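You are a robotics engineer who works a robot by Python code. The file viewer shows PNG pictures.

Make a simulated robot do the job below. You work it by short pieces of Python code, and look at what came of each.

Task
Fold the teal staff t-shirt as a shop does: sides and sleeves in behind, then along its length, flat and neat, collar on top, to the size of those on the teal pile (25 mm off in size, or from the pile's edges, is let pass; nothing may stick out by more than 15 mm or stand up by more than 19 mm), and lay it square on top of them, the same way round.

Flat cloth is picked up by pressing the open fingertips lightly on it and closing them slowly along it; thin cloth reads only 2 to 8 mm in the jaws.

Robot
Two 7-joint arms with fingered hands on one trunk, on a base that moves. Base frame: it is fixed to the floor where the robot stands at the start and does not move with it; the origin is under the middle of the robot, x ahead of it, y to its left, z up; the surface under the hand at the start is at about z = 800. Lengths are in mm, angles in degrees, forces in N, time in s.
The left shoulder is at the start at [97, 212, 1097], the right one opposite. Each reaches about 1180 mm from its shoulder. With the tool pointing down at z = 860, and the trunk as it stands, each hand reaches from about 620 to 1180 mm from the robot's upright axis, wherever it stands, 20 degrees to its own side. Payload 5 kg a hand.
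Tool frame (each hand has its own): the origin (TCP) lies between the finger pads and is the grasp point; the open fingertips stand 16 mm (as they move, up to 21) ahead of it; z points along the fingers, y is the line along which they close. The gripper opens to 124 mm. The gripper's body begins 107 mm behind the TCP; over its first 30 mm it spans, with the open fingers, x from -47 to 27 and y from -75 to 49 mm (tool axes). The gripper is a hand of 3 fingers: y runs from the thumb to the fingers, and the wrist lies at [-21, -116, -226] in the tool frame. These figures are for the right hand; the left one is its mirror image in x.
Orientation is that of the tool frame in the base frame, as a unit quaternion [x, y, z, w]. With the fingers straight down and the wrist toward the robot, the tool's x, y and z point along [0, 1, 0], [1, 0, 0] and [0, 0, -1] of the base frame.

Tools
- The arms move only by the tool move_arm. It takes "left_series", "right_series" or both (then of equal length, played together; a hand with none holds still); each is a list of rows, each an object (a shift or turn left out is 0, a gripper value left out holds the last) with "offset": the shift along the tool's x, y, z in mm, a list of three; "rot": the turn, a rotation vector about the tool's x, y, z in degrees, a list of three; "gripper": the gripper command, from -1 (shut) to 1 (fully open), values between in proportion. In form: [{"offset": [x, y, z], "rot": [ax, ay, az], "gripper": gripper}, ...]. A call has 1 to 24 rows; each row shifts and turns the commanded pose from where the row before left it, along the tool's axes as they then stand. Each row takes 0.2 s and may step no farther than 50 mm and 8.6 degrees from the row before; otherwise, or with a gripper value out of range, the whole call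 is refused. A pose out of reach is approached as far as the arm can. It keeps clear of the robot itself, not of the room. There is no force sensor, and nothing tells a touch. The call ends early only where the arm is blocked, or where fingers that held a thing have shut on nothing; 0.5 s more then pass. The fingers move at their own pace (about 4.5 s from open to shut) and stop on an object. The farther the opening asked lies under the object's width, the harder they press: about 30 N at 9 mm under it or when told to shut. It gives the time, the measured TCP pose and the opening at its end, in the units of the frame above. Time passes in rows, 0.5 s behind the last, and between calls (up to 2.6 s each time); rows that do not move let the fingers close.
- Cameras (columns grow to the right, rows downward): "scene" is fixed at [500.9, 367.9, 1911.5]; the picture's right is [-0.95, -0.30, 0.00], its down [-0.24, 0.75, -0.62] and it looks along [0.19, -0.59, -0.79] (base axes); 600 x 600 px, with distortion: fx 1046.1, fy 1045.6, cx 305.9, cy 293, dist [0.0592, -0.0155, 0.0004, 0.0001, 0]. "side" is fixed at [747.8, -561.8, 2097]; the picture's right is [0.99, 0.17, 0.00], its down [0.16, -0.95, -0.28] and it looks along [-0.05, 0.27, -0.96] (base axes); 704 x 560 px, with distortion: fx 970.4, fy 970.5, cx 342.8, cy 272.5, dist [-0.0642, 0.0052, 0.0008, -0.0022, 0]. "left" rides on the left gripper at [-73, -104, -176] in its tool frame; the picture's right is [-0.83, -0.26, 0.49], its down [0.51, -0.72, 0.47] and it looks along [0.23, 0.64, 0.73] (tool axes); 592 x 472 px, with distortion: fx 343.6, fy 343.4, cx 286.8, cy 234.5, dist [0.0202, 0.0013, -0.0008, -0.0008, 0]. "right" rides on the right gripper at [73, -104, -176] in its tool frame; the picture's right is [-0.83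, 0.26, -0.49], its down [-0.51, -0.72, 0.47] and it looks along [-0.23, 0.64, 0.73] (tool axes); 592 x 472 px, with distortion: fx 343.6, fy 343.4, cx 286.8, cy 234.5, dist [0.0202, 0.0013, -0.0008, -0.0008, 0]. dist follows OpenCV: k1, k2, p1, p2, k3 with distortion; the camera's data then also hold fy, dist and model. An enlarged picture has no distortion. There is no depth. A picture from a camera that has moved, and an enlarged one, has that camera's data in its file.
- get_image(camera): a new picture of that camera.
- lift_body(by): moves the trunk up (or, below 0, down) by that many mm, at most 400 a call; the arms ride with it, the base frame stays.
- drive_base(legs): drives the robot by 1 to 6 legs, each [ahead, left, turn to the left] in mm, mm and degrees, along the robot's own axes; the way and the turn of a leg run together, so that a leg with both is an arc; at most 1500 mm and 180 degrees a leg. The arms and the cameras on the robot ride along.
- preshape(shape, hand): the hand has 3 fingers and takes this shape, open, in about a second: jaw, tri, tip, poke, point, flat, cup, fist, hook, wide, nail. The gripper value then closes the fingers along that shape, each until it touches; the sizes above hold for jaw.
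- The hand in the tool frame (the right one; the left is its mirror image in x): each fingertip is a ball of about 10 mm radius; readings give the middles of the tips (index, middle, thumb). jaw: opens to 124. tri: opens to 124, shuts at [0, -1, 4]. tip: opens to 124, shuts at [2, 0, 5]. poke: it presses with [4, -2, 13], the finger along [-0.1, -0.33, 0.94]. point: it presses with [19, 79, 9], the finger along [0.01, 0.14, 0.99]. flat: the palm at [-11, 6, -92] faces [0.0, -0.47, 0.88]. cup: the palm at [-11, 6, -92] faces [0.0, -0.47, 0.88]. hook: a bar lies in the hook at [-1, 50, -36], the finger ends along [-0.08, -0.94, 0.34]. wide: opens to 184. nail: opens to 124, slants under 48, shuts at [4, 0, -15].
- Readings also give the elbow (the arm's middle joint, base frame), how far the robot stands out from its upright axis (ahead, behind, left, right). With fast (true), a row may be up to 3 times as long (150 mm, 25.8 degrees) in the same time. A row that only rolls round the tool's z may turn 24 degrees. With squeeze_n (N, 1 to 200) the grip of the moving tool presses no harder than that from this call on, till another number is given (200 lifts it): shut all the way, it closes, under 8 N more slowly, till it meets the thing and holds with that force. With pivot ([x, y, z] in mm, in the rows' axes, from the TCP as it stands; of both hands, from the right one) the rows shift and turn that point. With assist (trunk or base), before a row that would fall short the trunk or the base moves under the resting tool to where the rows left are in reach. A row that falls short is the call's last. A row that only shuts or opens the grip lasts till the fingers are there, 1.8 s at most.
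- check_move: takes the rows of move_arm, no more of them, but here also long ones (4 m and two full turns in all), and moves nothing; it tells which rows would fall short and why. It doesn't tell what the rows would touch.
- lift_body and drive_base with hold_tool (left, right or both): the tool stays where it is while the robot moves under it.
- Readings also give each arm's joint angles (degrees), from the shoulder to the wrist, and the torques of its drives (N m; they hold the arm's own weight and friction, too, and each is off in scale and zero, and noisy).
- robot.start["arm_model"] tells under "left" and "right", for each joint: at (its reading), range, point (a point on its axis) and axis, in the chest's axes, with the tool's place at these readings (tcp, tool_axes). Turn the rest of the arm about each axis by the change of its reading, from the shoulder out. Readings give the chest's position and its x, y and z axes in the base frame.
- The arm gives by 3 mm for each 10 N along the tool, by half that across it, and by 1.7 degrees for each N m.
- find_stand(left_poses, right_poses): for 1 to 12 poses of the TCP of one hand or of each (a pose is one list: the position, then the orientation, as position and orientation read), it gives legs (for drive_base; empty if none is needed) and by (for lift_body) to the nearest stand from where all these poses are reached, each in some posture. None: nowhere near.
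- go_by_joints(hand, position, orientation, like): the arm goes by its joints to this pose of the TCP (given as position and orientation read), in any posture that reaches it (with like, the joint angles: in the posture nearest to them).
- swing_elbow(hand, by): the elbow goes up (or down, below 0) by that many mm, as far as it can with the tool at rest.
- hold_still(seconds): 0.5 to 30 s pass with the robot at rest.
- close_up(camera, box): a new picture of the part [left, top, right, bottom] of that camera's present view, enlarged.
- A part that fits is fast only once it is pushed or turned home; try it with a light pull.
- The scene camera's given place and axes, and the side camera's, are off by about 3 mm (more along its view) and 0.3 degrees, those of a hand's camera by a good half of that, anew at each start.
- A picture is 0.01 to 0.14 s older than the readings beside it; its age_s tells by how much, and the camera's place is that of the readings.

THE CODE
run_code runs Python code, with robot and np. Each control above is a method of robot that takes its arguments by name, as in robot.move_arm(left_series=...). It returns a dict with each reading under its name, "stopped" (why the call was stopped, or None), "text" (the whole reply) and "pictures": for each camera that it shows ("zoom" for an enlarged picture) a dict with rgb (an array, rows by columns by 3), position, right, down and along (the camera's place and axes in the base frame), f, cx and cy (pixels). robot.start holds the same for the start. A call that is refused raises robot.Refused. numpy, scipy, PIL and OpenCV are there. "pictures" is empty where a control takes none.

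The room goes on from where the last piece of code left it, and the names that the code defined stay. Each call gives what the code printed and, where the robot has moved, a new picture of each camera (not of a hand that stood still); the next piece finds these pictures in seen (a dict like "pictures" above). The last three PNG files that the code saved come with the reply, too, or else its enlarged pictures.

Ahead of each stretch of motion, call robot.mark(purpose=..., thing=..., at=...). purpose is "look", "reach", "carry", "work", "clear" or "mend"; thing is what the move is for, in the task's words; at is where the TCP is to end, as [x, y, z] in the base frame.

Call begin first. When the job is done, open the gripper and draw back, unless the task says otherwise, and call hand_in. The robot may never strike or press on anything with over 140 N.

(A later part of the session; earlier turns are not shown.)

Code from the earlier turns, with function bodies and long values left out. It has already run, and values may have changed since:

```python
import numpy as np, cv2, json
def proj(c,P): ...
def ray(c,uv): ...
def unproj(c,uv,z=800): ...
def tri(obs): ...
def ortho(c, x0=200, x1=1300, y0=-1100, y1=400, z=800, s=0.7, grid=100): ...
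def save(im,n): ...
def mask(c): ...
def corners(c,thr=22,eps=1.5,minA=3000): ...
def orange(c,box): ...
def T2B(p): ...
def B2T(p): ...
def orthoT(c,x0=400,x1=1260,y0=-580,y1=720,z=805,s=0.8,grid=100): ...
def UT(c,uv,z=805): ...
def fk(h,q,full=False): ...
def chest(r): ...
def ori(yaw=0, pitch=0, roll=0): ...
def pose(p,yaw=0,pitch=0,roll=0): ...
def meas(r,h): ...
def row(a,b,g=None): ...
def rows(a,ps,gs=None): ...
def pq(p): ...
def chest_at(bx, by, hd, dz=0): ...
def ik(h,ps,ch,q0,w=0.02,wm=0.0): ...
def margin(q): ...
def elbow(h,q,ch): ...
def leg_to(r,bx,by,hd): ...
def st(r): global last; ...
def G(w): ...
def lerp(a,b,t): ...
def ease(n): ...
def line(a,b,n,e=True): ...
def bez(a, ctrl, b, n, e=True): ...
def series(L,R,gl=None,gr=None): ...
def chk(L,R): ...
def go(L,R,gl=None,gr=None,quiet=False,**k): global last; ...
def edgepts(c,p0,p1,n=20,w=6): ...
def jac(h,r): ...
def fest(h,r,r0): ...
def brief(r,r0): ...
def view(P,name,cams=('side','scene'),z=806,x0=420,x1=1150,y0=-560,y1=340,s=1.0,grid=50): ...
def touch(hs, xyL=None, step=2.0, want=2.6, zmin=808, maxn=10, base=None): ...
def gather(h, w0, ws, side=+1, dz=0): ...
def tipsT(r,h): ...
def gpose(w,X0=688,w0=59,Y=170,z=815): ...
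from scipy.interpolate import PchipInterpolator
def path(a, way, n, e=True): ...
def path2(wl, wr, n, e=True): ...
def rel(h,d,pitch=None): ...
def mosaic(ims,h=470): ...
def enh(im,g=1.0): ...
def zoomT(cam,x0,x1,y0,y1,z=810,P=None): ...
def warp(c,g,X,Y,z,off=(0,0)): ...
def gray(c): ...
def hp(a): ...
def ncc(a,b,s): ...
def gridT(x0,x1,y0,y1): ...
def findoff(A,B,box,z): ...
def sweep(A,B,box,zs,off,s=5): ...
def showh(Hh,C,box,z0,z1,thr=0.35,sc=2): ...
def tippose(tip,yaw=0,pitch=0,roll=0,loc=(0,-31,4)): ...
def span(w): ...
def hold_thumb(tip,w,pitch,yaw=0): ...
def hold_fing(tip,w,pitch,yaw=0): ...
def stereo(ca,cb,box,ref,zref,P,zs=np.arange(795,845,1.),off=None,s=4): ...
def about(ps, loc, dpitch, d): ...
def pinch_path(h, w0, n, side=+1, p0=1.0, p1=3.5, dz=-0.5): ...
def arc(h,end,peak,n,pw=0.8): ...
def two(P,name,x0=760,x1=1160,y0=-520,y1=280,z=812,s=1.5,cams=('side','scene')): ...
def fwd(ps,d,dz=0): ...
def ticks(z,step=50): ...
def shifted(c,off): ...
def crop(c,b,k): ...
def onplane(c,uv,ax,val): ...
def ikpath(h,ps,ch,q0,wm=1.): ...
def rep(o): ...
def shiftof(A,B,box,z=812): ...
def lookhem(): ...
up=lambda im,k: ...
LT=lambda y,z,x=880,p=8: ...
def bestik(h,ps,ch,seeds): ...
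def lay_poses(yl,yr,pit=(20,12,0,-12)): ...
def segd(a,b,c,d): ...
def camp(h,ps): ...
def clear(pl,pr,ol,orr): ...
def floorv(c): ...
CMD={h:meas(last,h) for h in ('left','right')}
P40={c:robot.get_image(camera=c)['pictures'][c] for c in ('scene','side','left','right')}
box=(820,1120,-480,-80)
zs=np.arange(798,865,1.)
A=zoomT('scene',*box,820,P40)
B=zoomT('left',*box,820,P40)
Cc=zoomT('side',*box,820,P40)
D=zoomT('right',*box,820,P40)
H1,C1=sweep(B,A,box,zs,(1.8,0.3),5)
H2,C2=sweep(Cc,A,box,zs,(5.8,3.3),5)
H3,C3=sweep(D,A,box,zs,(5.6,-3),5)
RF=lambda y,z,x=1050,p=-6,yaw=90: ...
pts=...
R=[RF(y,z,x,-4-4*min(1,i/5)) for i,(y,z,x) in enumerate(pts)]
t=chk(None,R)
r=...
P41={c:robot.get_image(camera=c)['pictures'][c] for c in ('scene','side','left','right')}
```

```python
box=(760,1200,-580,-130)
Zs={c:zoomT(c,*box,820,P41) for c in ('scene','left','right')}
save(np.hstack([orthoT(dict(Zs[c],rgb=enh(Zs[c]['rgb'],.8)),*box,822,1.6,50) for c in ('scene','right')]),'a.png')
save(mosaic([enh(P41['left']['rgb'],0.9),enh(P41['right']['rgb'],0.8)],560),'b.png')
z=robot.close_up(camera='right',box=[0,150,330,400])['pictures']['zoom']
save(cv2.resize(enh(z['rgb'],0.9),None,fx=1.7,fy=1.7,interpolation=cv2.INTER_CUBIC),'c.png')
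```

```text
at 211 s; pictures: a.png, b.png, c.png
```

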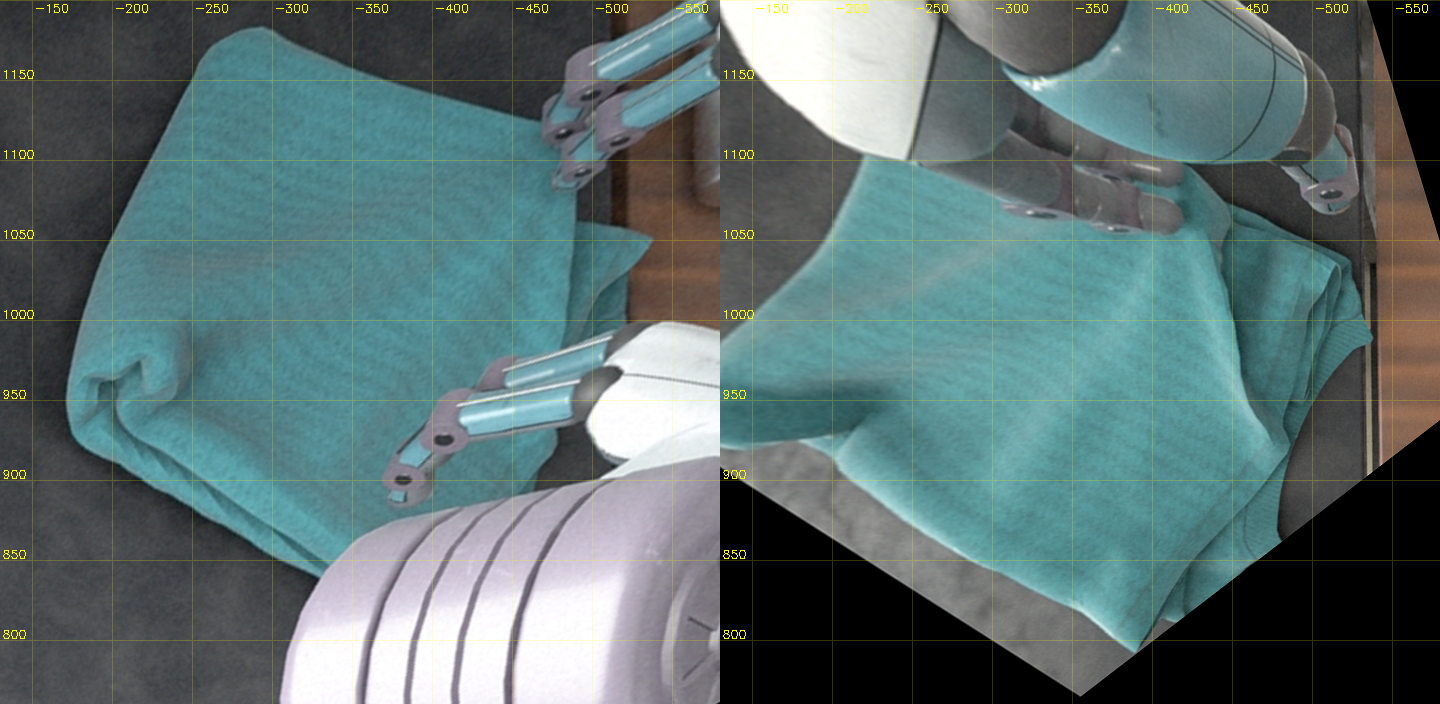

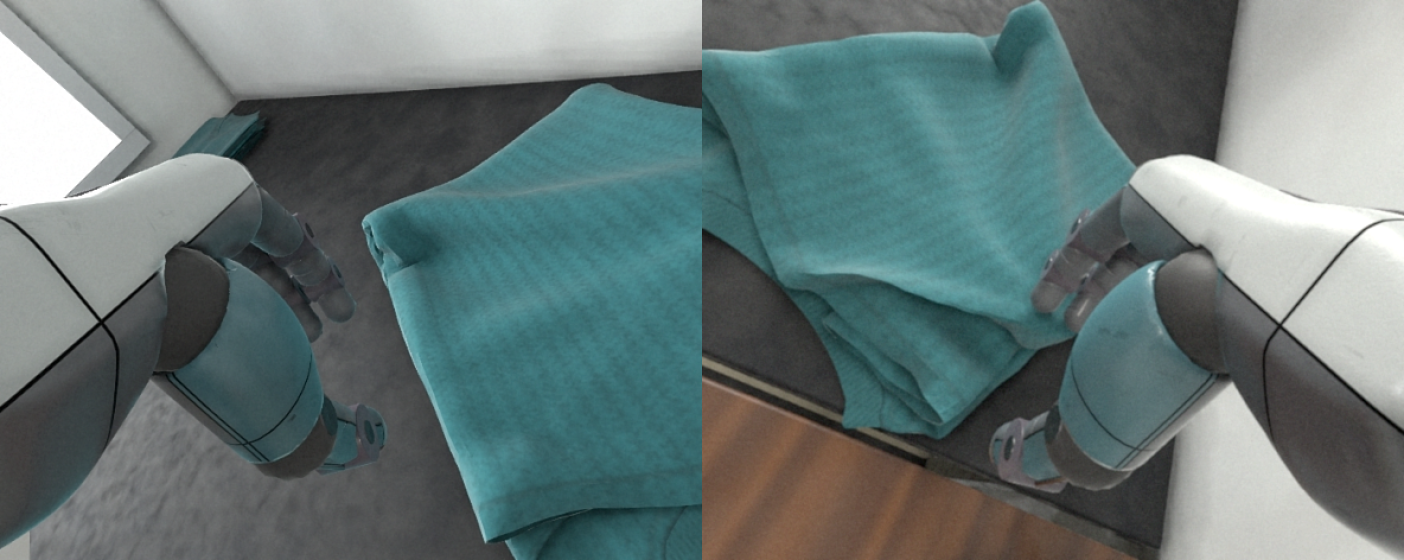

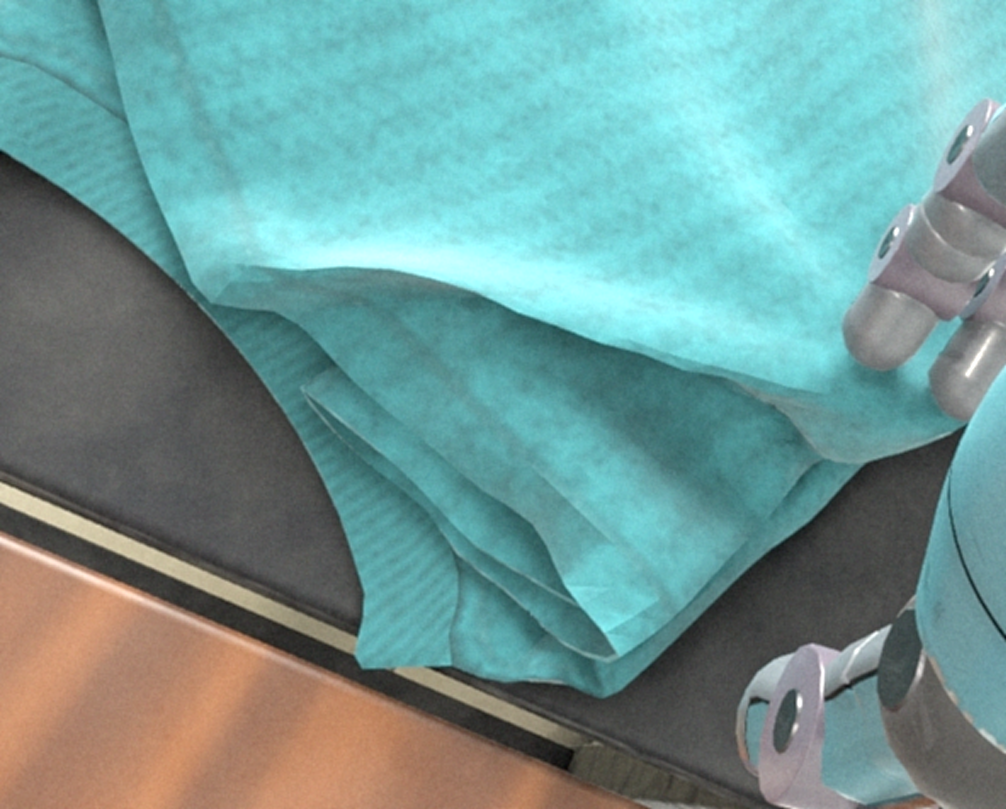

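```python
zl=robot.close_up(camera='left',box=[340,330,592,472])['pictures']['zoom']
zr=robot.close_up(camera='right',box=[0,10,130,250])['pictures']['zoom']
save(np.hstack([orthoT(dict(Zs['left'],rgb=enh(Zs['left']['rgb'],.9)),770,940,-490,-320,820,4,20),orthoT(dict(Zs['right'],rgb=enh(Zs['right']['rgb'],.9)),770,940,-490,-320,820,4,20)]),'a.png')
zs=np.arange(795,885,1.)
box=(780,1190,-540,-150)
H1,C1=sweep(Zs['left'],Zs['scene'],box,zs,(1,-2.5),5)
H2,C2=sweep(Zs['right'],Zs['scene'],box,zs,(5.6,-5.9),5)
save(np.hstack([showh(H1,C1,box,800,880,0.3,2),showh(H2,C2,box,800,880,0.3,2)]),'b.png')
save(mosaic([enh(zoomT('scene',880,1020,-270,-150,840,P41)['rgb'],0.8),enh(zoomT('left',880,1020,-270,-150,840,P41)['rgb'],0.9),enh(zoomT('side',880,1020,-270,-150,840,P41)['rgb'],0.9)],400),'c.png')
print(np.round(B2T(np.array(P41['left']['position']))),np.round(B2T(np.array(P41['right']['position']))))
```

```text
[ 829. -478. 1096.] [ 986. -558. 1073.]
at 211 s; pictures: a.png, b.png, c.png
```

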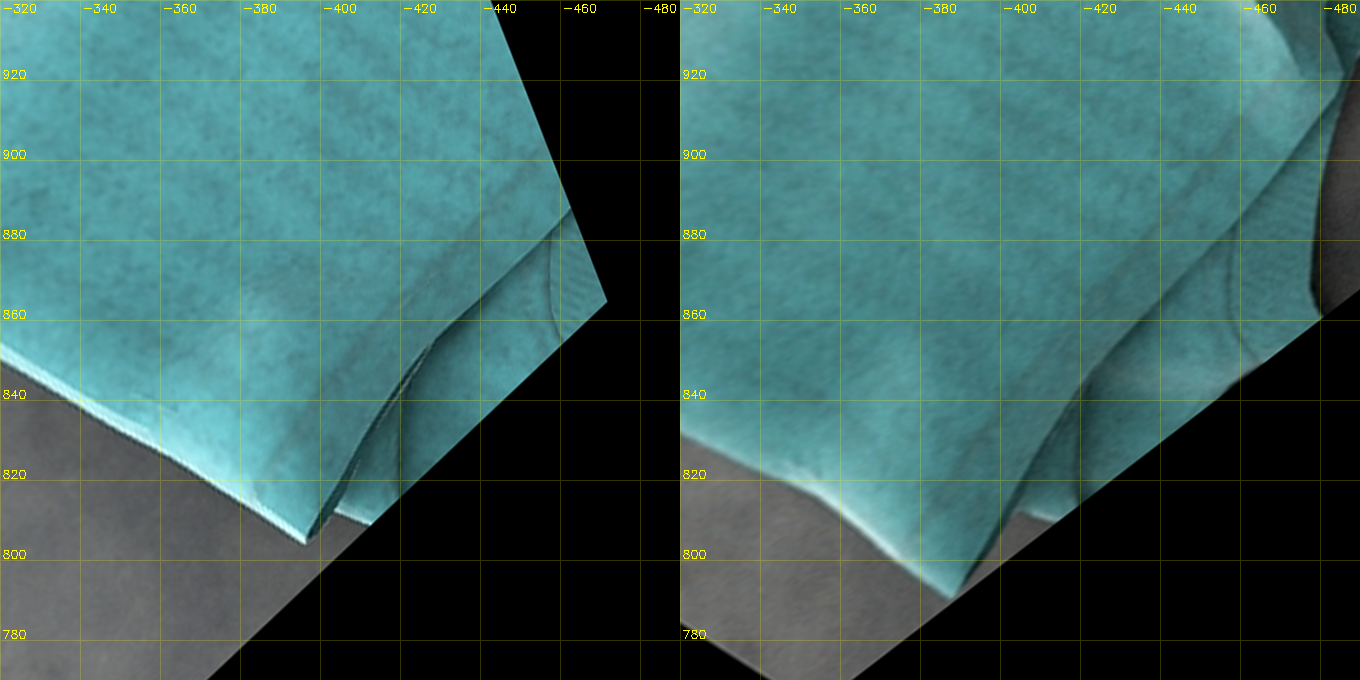

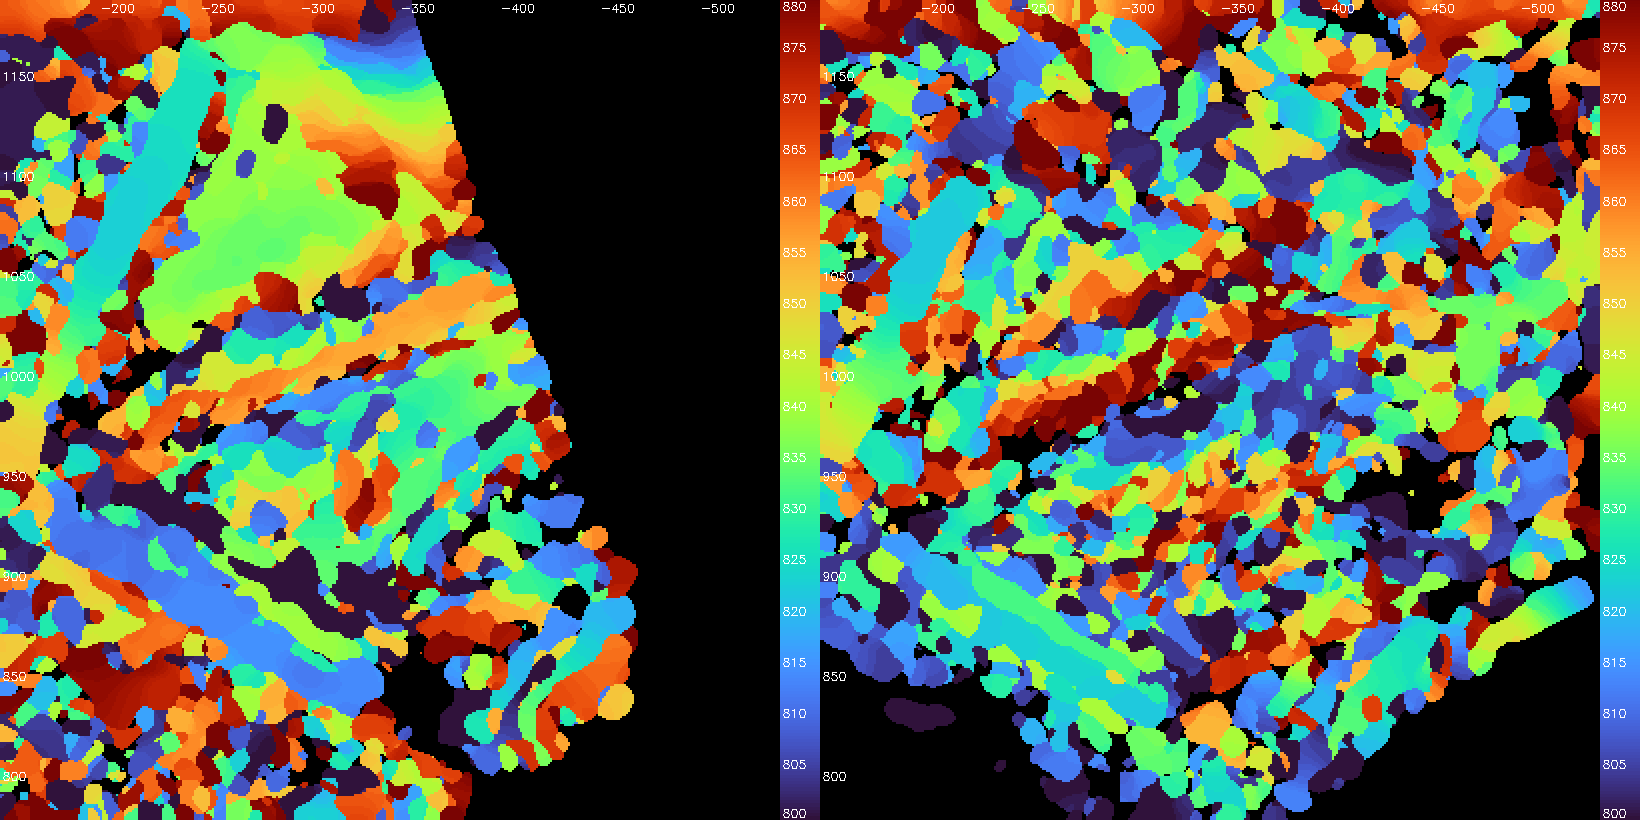

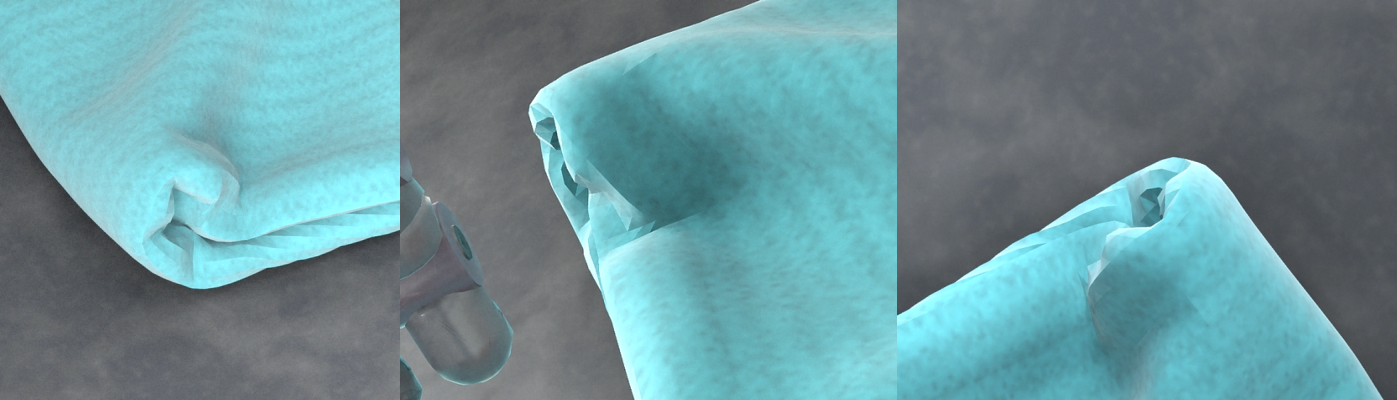

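```python
WL,WR=57,55
TH_=lambda h,tip,yaw,pitch,w,roll=0: tippose(tip,yaw,pitch,roll,(0,-span(w)/2,4))
hl=TH_('left',[810,-447,858],55,9,WL); hr=TH_('right',[1004,-544,862],70,9,WR)
L=bez(CMD['left'],[[832,-390,915]],hl,10)
R=bez(CMD['right'],[[1052,-482,925],[1020,-512,915]],hr,10)
t=chk(L,R)
if 'every row' in t:
    robot.mark(purpose='reach',thing='teal staff t-shirt: its two shoulder corners',at=hl[0].tolist())
    r=go(L,R,WL,WR)
    print(tipsT(last,'left'),tipsT(last,'right'))
P42={c:robot.get_image(camera=c)['pictures'][c] for c in ('scene','side','left','right')}
zl=zoomT('left',770,930,-490,-330,820,P42); zr=zoomT('right',940,1100,-560,-400,820,P42)
save(np.hstack([orthoT(dict(zl,rgb=enh(zl['rgb'],.9)),770,930,-490,-330,820,4,20),orthoT(dict(zr,rgb=enh(zr['rgb'],.9)),940,1100,-560,-400,820,4,20)]),'a.png')
```

```text
every row is in reach
left fingertips at the last pose, as now bent (base frame): [[670.0, -664.0, 869.0], [656.0, -645.0, 869.0], [608.0, -697.0, 859.0]]
right fingertips at the last pose, as now bent (base frame): [[799.0, -790.0, 874.0], [817.0, -807.0, 875.0], [750.0, -862.0, 861.0]]
t 213.4 stopped None base [190.0, -505.0] 18.2 chest z 1107.1
  left [831.8, -416.1, 867.9] ypr [55.0, -9.1, 0.1] w 55.2 q [145.0, 5.0, -110.0, 112.0, 73.0, -103.0, 141.0]
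     tips [[-8.5, 37.7, 5.2], [16.7, 38.6, 4.8], [-0.2, -39.6, 4.1]] tq [33.36, 3.8, 17.53, -5.73, -0.48, -0.31, -0.27]
  right [1016.7, -509.5, 872.6] ypr [69.9, -8.9, 0.2] w 54.5 q [110.0, 64.0, -72.0, 101.0, 98.0, -51.0, -20.0]
     tips [[8.7, 37.0, 5.1], [-15.8, 37.4, 5.2], [0.2, -37.5, 3.2]] tq [39.41, 9.26, 12.7, 2.84, 0.79, 0.88, 0.28]
  lag {'left': [0.1, -0.1, -0.2], 'right': [0.0, -0.2, 0.7]}
[[ 860.6 -389.8  868.7]
 [ 840.5 -374.6  869.3]
 [ 809.9 -447.6  857.6]] [[1021.3 -471.4  873.3]
 [1044.4 -479.4  873.2]
 [1003.9 -543.8  863.7]]
at 214 s; pictures: scene, right, left, side, a.png
```

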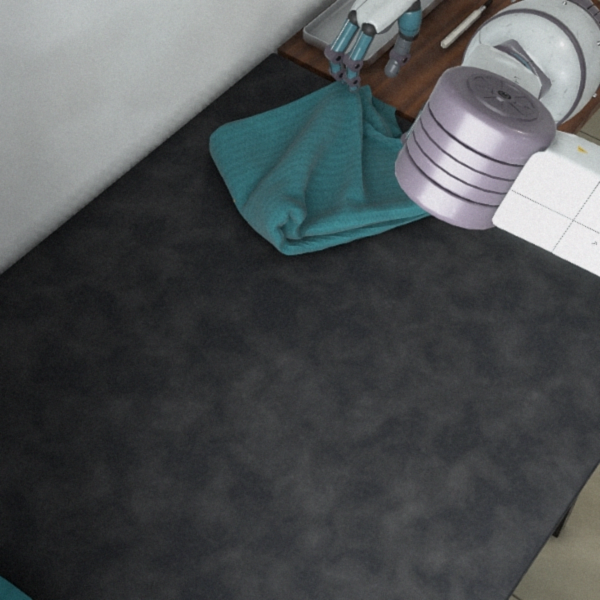

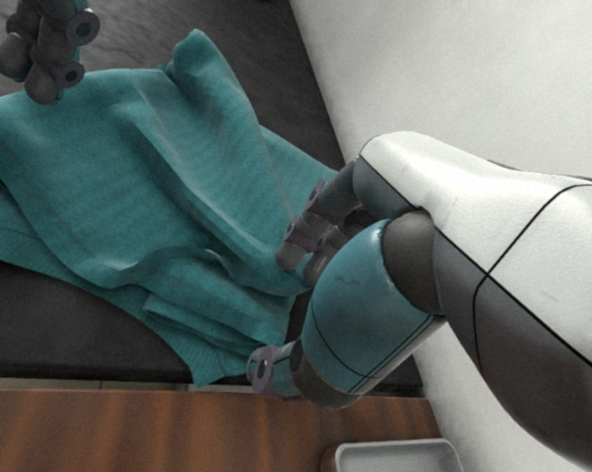

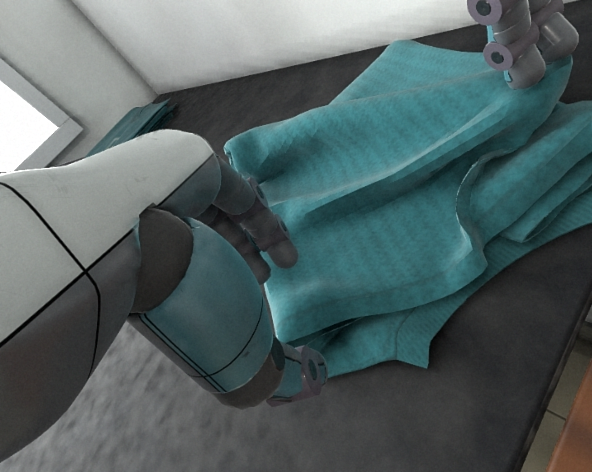

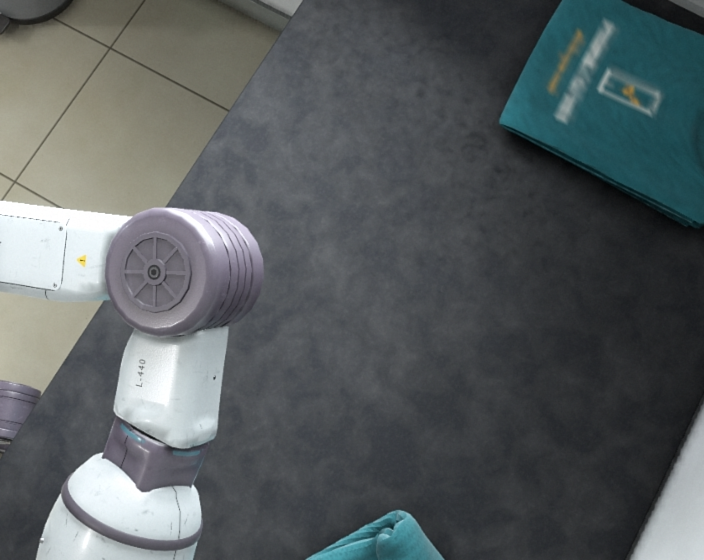

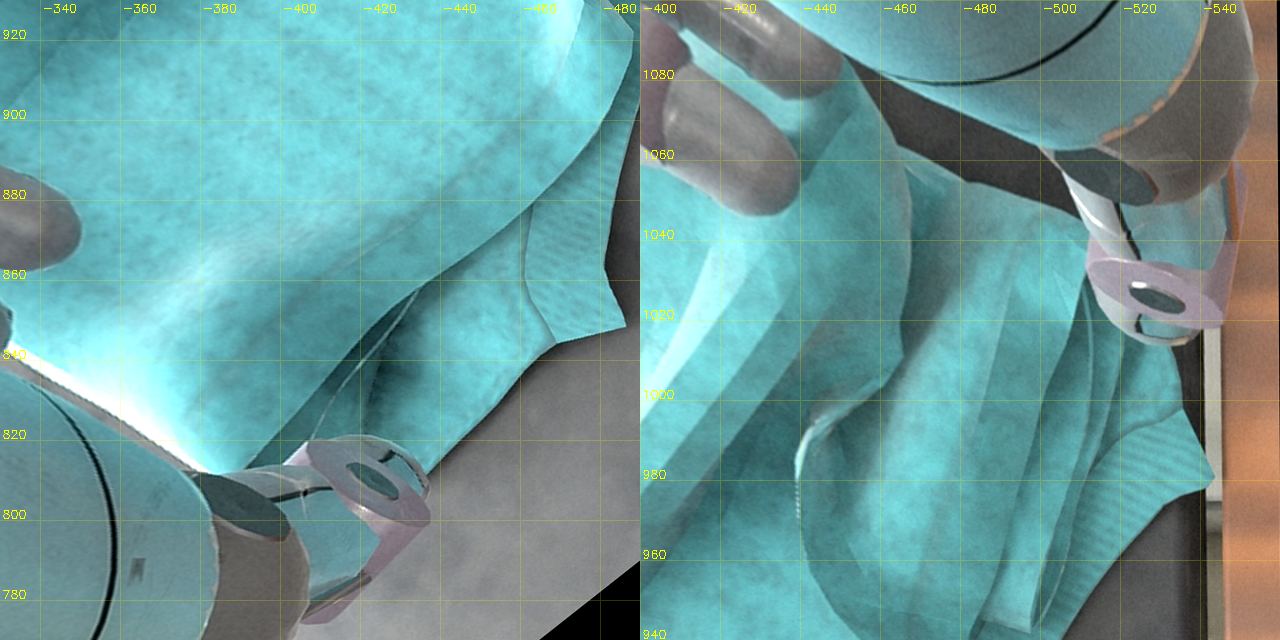

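```python
z1=robot.close_up(camera='left',box=[460,0,592,130])['pictures']['zoom']
z2_=robot.close_up(camera='right',box=[245,190,365,310])['pictures']['zoom']
z3=robot.close_up(camera='scene',box=[305,30,405,130])['pictures']['zoom']
save(mosaic([enh(z1['rgb'],0.8),enh(z2_['rgb'],0.7)],700),'a.png'); save(mosaic([enh(z3['rgb'],0.7)],800),'b.png')
```

```text
at 214 s; pictures: a.png, b.png
```

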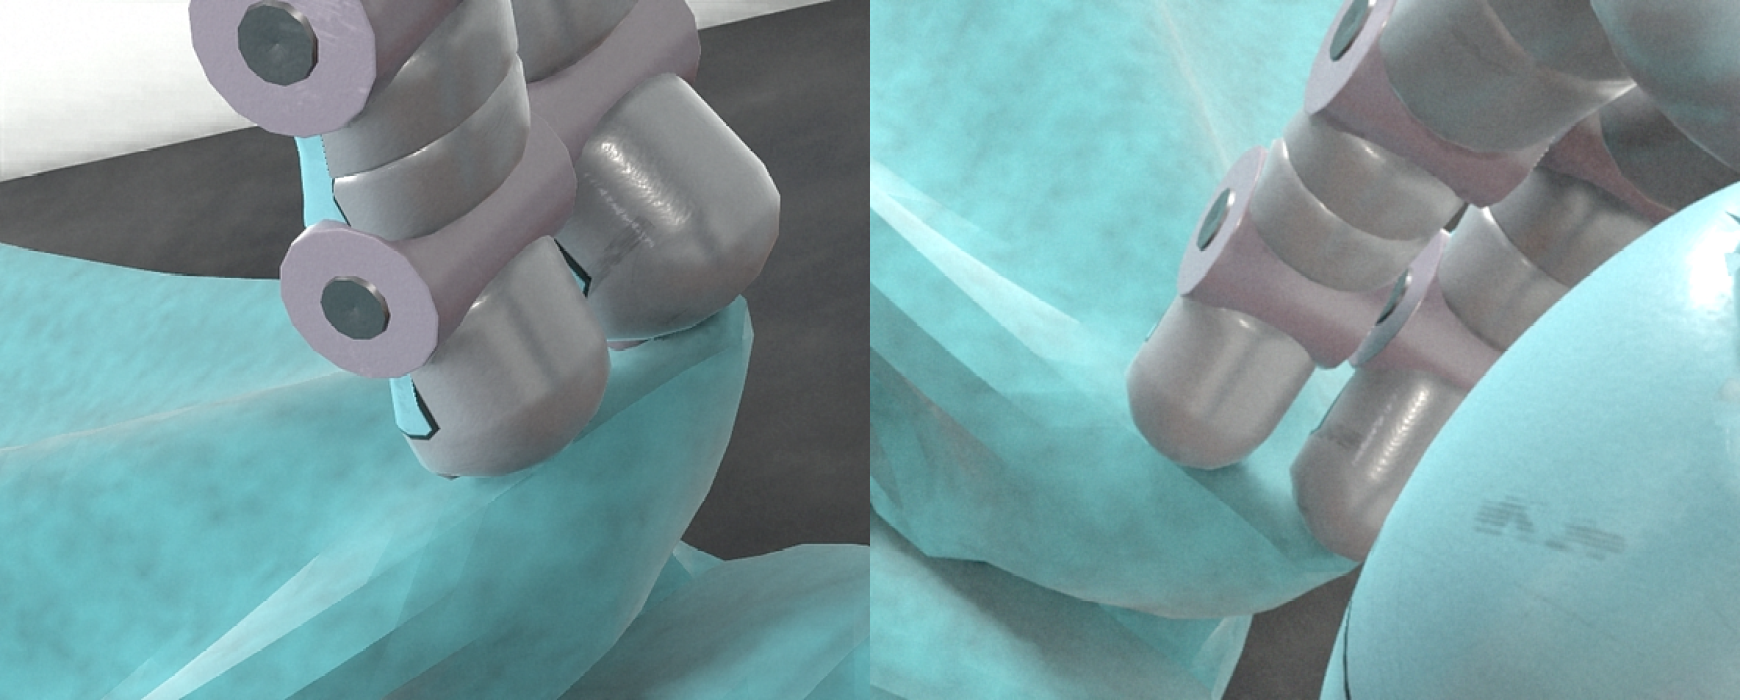

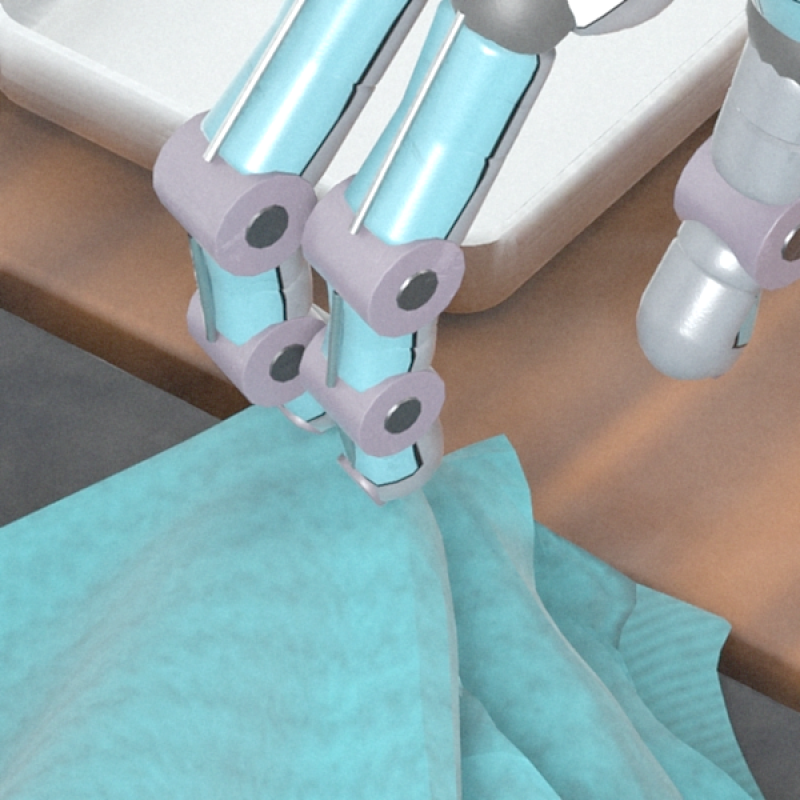

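```python
f0=tipsT(last,'right')[:2].mean(0); n=12
ws=list(np.linspace(WR,112,n-1)[1:])+[112,112]
R=[tippose(f0+(np.array([1070,-425,872])-f0)*t,70,9-9*t,0,(-4,span(w)/2,5)) for t,w in zip(ease(n),ws)]
t=chk(None,R)
if 'every row' in t:
    robot.mark(purpose='mend',thing='teal staff t-shirt: snagged on the fingertips',at=R[-1][0].tolist())
    r=go(None,R,None,ws)
    print(tipsT(last,'right'))
def looktips():
    c=robot.get_image(camera='left')['pictures']['left']; p=T2B(tipsT(last,'right')[:2].mean(0)); u,v=proj(c,p)
    z1=robot.close_up(camera='left',box=[int(max(0,min(462,u-65))),int(max(0,v-55)),int(max(0,min(462,u-65)))+130,int(max(0,v-55))+130])['pictures']['zoom']
    c=robot.get_image(camera='right')['pictures']['right']; u,v=proj(c,p)
    z2_=robot.close_up(camera='right',box=[int(u-70),int(v-60),int(u+60),int(v+70)])['pictures']['zoom']
    save(mosaic([enh(z1['rgb'],0.8),enh(z2_['rgb'],0.7)],600),'a.png')
looktips()
```

```text
every row is in reach
right fingertips at the last pose, as now bent (base frame): [[828.0, -782.0, 872.0], [847.0, -799.0, 872.0], [787.0, -845.0, 874.0]]
t 216.7 stopped None base [190.0, -505.0] 18.2 chest z 1107.1
  left [831.5, -415.8, 868.0] ypr [55.0, -9.1, 0.1] w 55.2 q [145.0, 5.0, -110.0, 112.0, 73.0, -102.0, 142.0]
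     tips [[-8.5, 37.7, 5.2], [16.7, 38.6, 4.8], [-0.2, -39.6, 4.1]] tq [33.85, 4.69, 16.31, -7.94, -0.29, -0.37, -0.69]
  right [1043.7, -486.1, 877.5] ypr [70.1, -0.2, 0.1] w 112.0 q [116.0, 56.0, -75.0, 94.0, 95.0, -61.0, -17.0]
     tips [[8.9, 65.9, 4.5], [-16.5, 64.9, 4.7], [-0.2, -67.2, 4.2]] tq [44.97, 3.49, 12.24, 2.27, 0.73, 0.95, 0.4]
  lag {'left': [-0.2, 0.2, -0.1], 'right': [0.2, 0.0, 0.5]}
[[1057.8 -421.1  873.3]
 [1081.4 -430.7  873. ]
 [1021.  -549.3  873. ]]
at 217 s; pictures: scene, right, side, a.png
```

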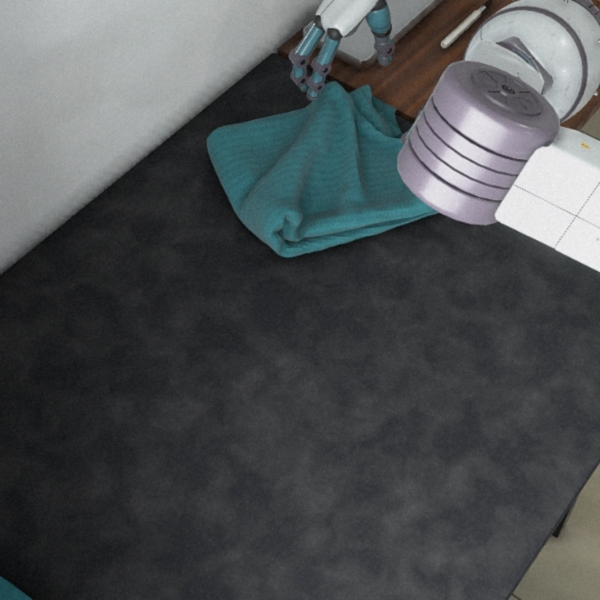

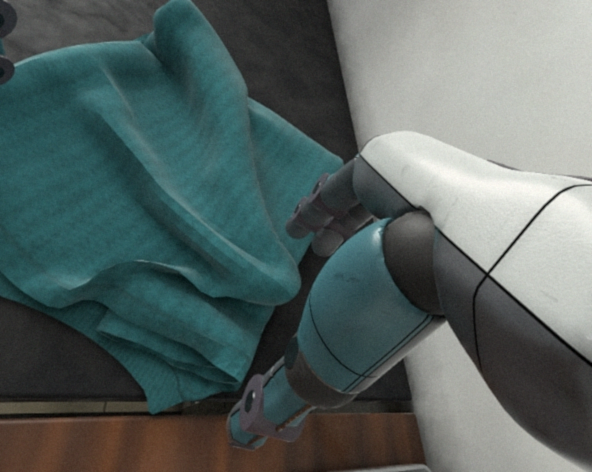

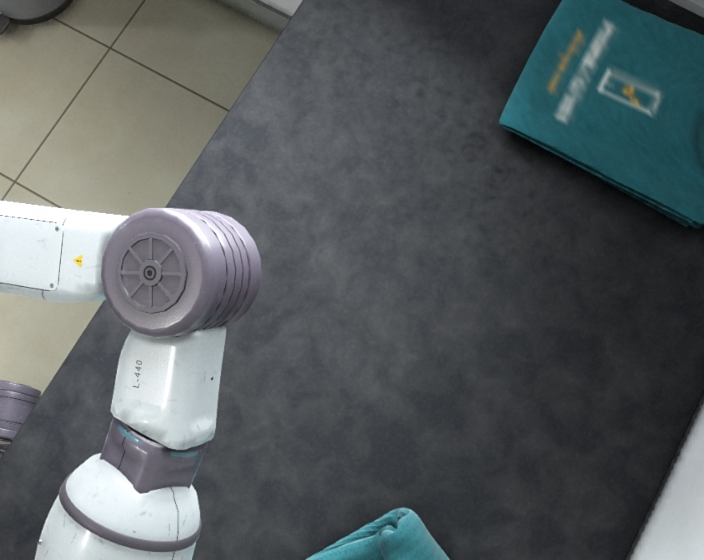

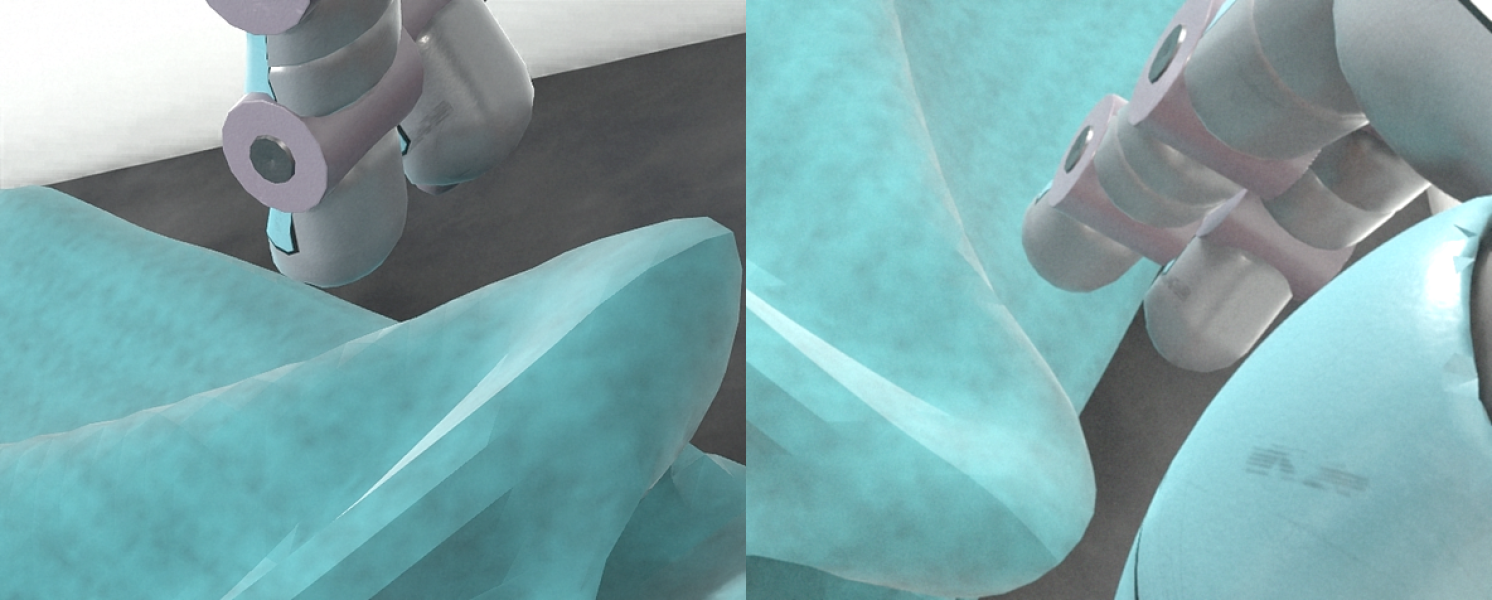

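```python
P43={c:robot.get_image(camera=c)['pictures'][c] for c in ('scene','side','left','right')}
box=(760,1200,-580,-130)
Zs={c:zoomT(c,*box,820,P43) for c in ('scene','left','right')}
save(np.hstack([orthoT(dict(Zs[c],rgb=enh(Zs[c]['rgb'],.8)),*box,822,1.6,50) for c in ('scene','right')]),'a.png')
zr=zoomT('right',920,1090,-550,-400,820,P43); zl=zoomT('left',900,1080,-540,-400,825,P43)
save(mosaic([enh(zr['rgb'],0.9),enh(zl['rgb'],0.9)],600),'b.png')
save(np.hstack([orthoT(dict(zr,rgb=enh(zr['rgb'],.9)),920,1090,-560,-400,820,4,20),orthoT(dict(Zs['scene'],rgb=enh(Zs['scene']['rgb'],.7)),920,1090,-560,-400,820,4,20)]),'c.png')
print(np.round(B2T(np.array(P43['right']['position']))))
```

```text
[ 940. -560. 1054.]
at 217 s; pictures: a.png, b.png, c.png
```

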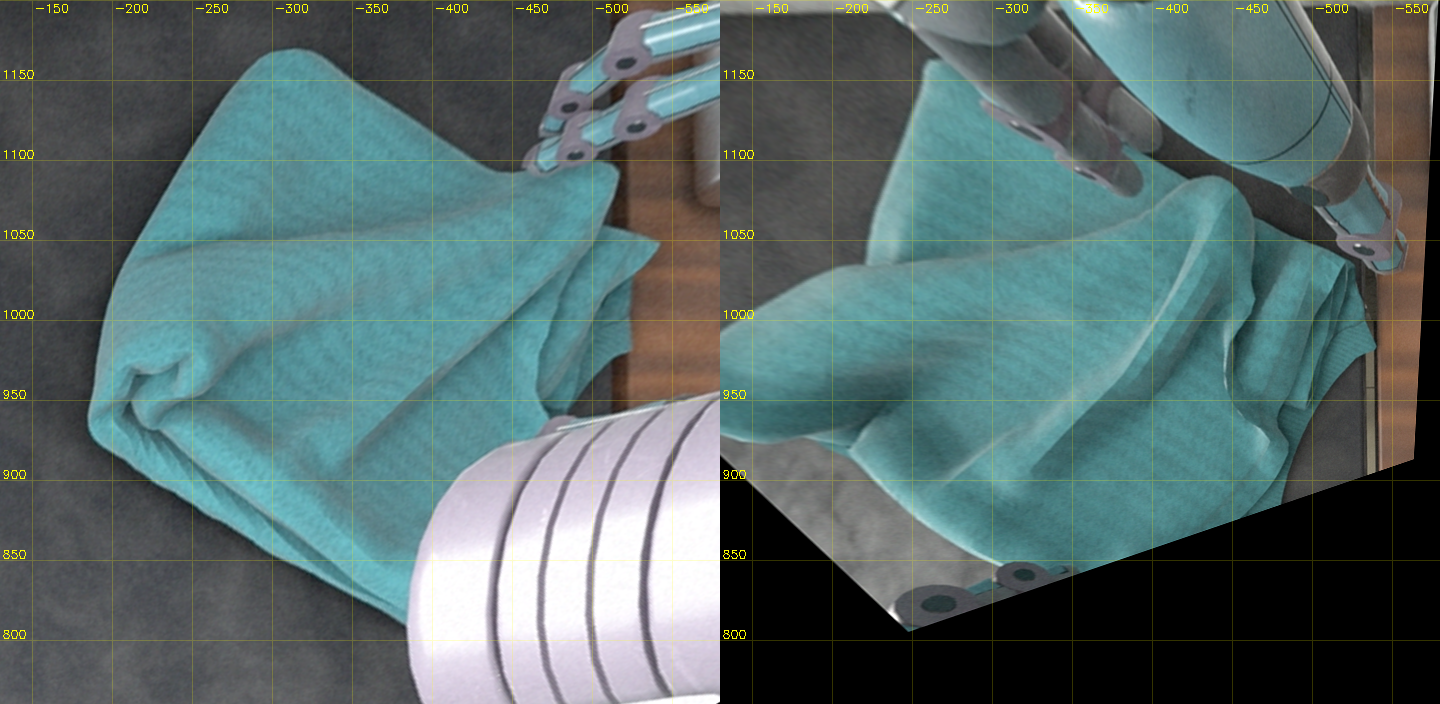

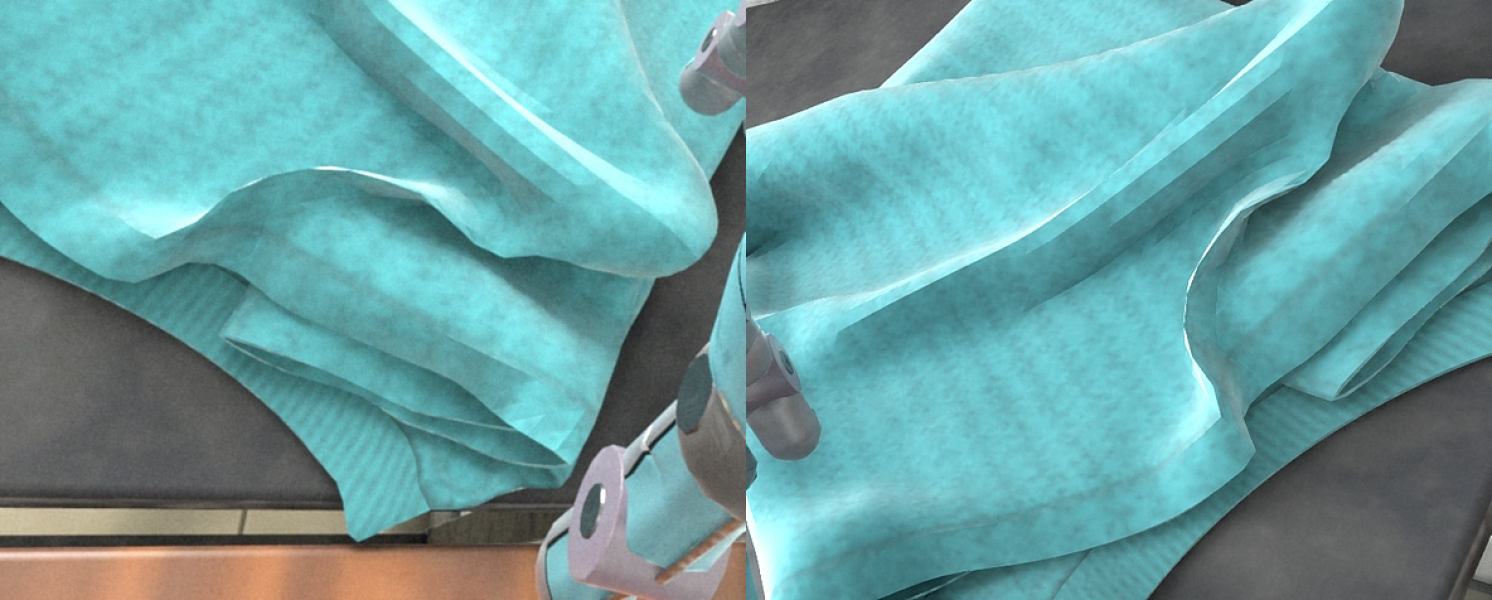

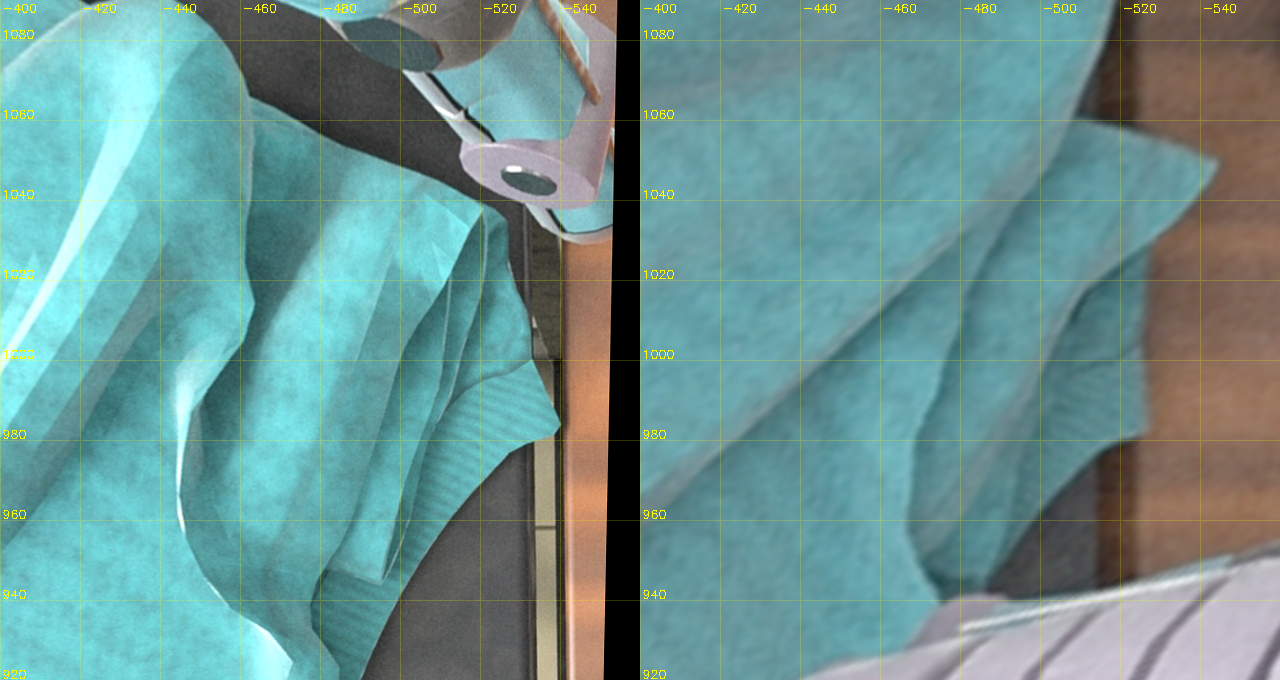

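```python
WR=50
FR=lambda tip,yaw,pitch,w: tippose(tip,yaw,pitch,0,(0,span(w)/2,5))
n=17
wr=[max(WR,112-6*(i+1)) for i in range(n)]
key=np.array([[1071,-426,873],[1058,-450,892],[1032,-485,893],[1019,-499,872],[1019,-494,854],[1023,-478,841],[1024,-473,830]],float)
tk=np.array([0,3,7,11,13,15,17.]); f=PchipInterpolator(tk,key)
R=[FR(f(i+1),70+8*min(1,(i+1)/11),8*min(1,(i+1)/11),wr[i]) for i in range(n)]
el=TH_('left',[810,-447,821],55,8,WL)
L=[CMD['left']]*9+line(CMD['left'],el,8)
t=chk(L,R)
if 'every row' in t:
    robot.mark(purpose='reach',thing='teal staff t-shirt: its two shoulder corners',at=el[0].tolist())
    r=go(L,R,WL,wr)
    print(tipsT(last,'left'),tipsT(last,'right'))
def lookpinch():
    P={c:robot.get_image(camera=c)['pictures'][c] for c in ('scene','left','right')}
    z1=robot.close_up(camera='left',box=[200,170,460,440])['pictures']['zoom']
    z2_=robot.close_up(camera='right',box=[130,170,390,440])['pictures']['zoom']
    save(mosaic([enh(z1['rgb'],0.8),enh(z2_['rgb'],0.8)],620),'a.png')
    z3=zoomT('scene',960,1090,-560,-420,830,P); z4=robot.close_up(camera='left',box=[420,0,592,200])['pictures']['zoom']; z5=robot.close_up(camera='right',box=[0,0,172,220])['pictures']['zoom']
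    save(mosaic([enh(z3['rgb'],0.7),enh(z4['rgb'],0.8),enh(z5['rgb'],0.8)],480),'b.png')
    return P
P44=lookpinch()
```

```text
every row is in reach
left fingertips at the last pose, as now bent (base frame): [[672.0, -663.0, 831.0], [659.0, -643.0, 831.0], [606.0, -699.0, 821.0]]
right fingertips at the last pose, as now bent (base frame): [[806.0, -767.0, 835.0], [827.0, -781.0, 834.0], [743.0, -883.0, 817.0]]
t 220.5 stopped None base [190.0, -505.0] 18.2 chest z 1107.6
  left [831.9, -416.2, 830.6] ypr [55.0, -8.0, -0.1] w 55.2 q [142.0, 4.0, -112.0, 112.0, 70.0, -101.0, 143.0]
     tips [[-8.5, 37.7, 5.2], [16.7, 38.6, 4.8], [-0.2, -39.6, 4.1]] tq [34.31, 4.04, 15.51, -5.93, -0.73, -0.46, -0.51]
  right [1016.9, -508.0, 830.7] ypr [78.0, -7.8, 0.2] w 48.5 q [107.0, 61.0, -72.0, 97.0, 104.0, -53.0, -33.0]
     tips [[8.3, 34.6, 4.9], [-15.8, 35.6, 6.0], [0.4, -36.1, 4.0]] tq [40.11, 7.86, 12.9, 3.31, 0.85, 0.99, 0.25]
  lag {'left': [0.1, -0.4, 0.2], 'right': [0.3, 0.0, 0.7]}
[[ 860.7 -389.9  830.7]
 [ 840.5 -374.8  831.2]
 [ 809.9 -448.   821.1]] [[1016.  -472.1  830.6]
 [1039.8 -476.   829.5]
 [1009.1 -542.4  821.8]]
at 222 s; pictures: scene, right, left, side, a.png, b.png
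```

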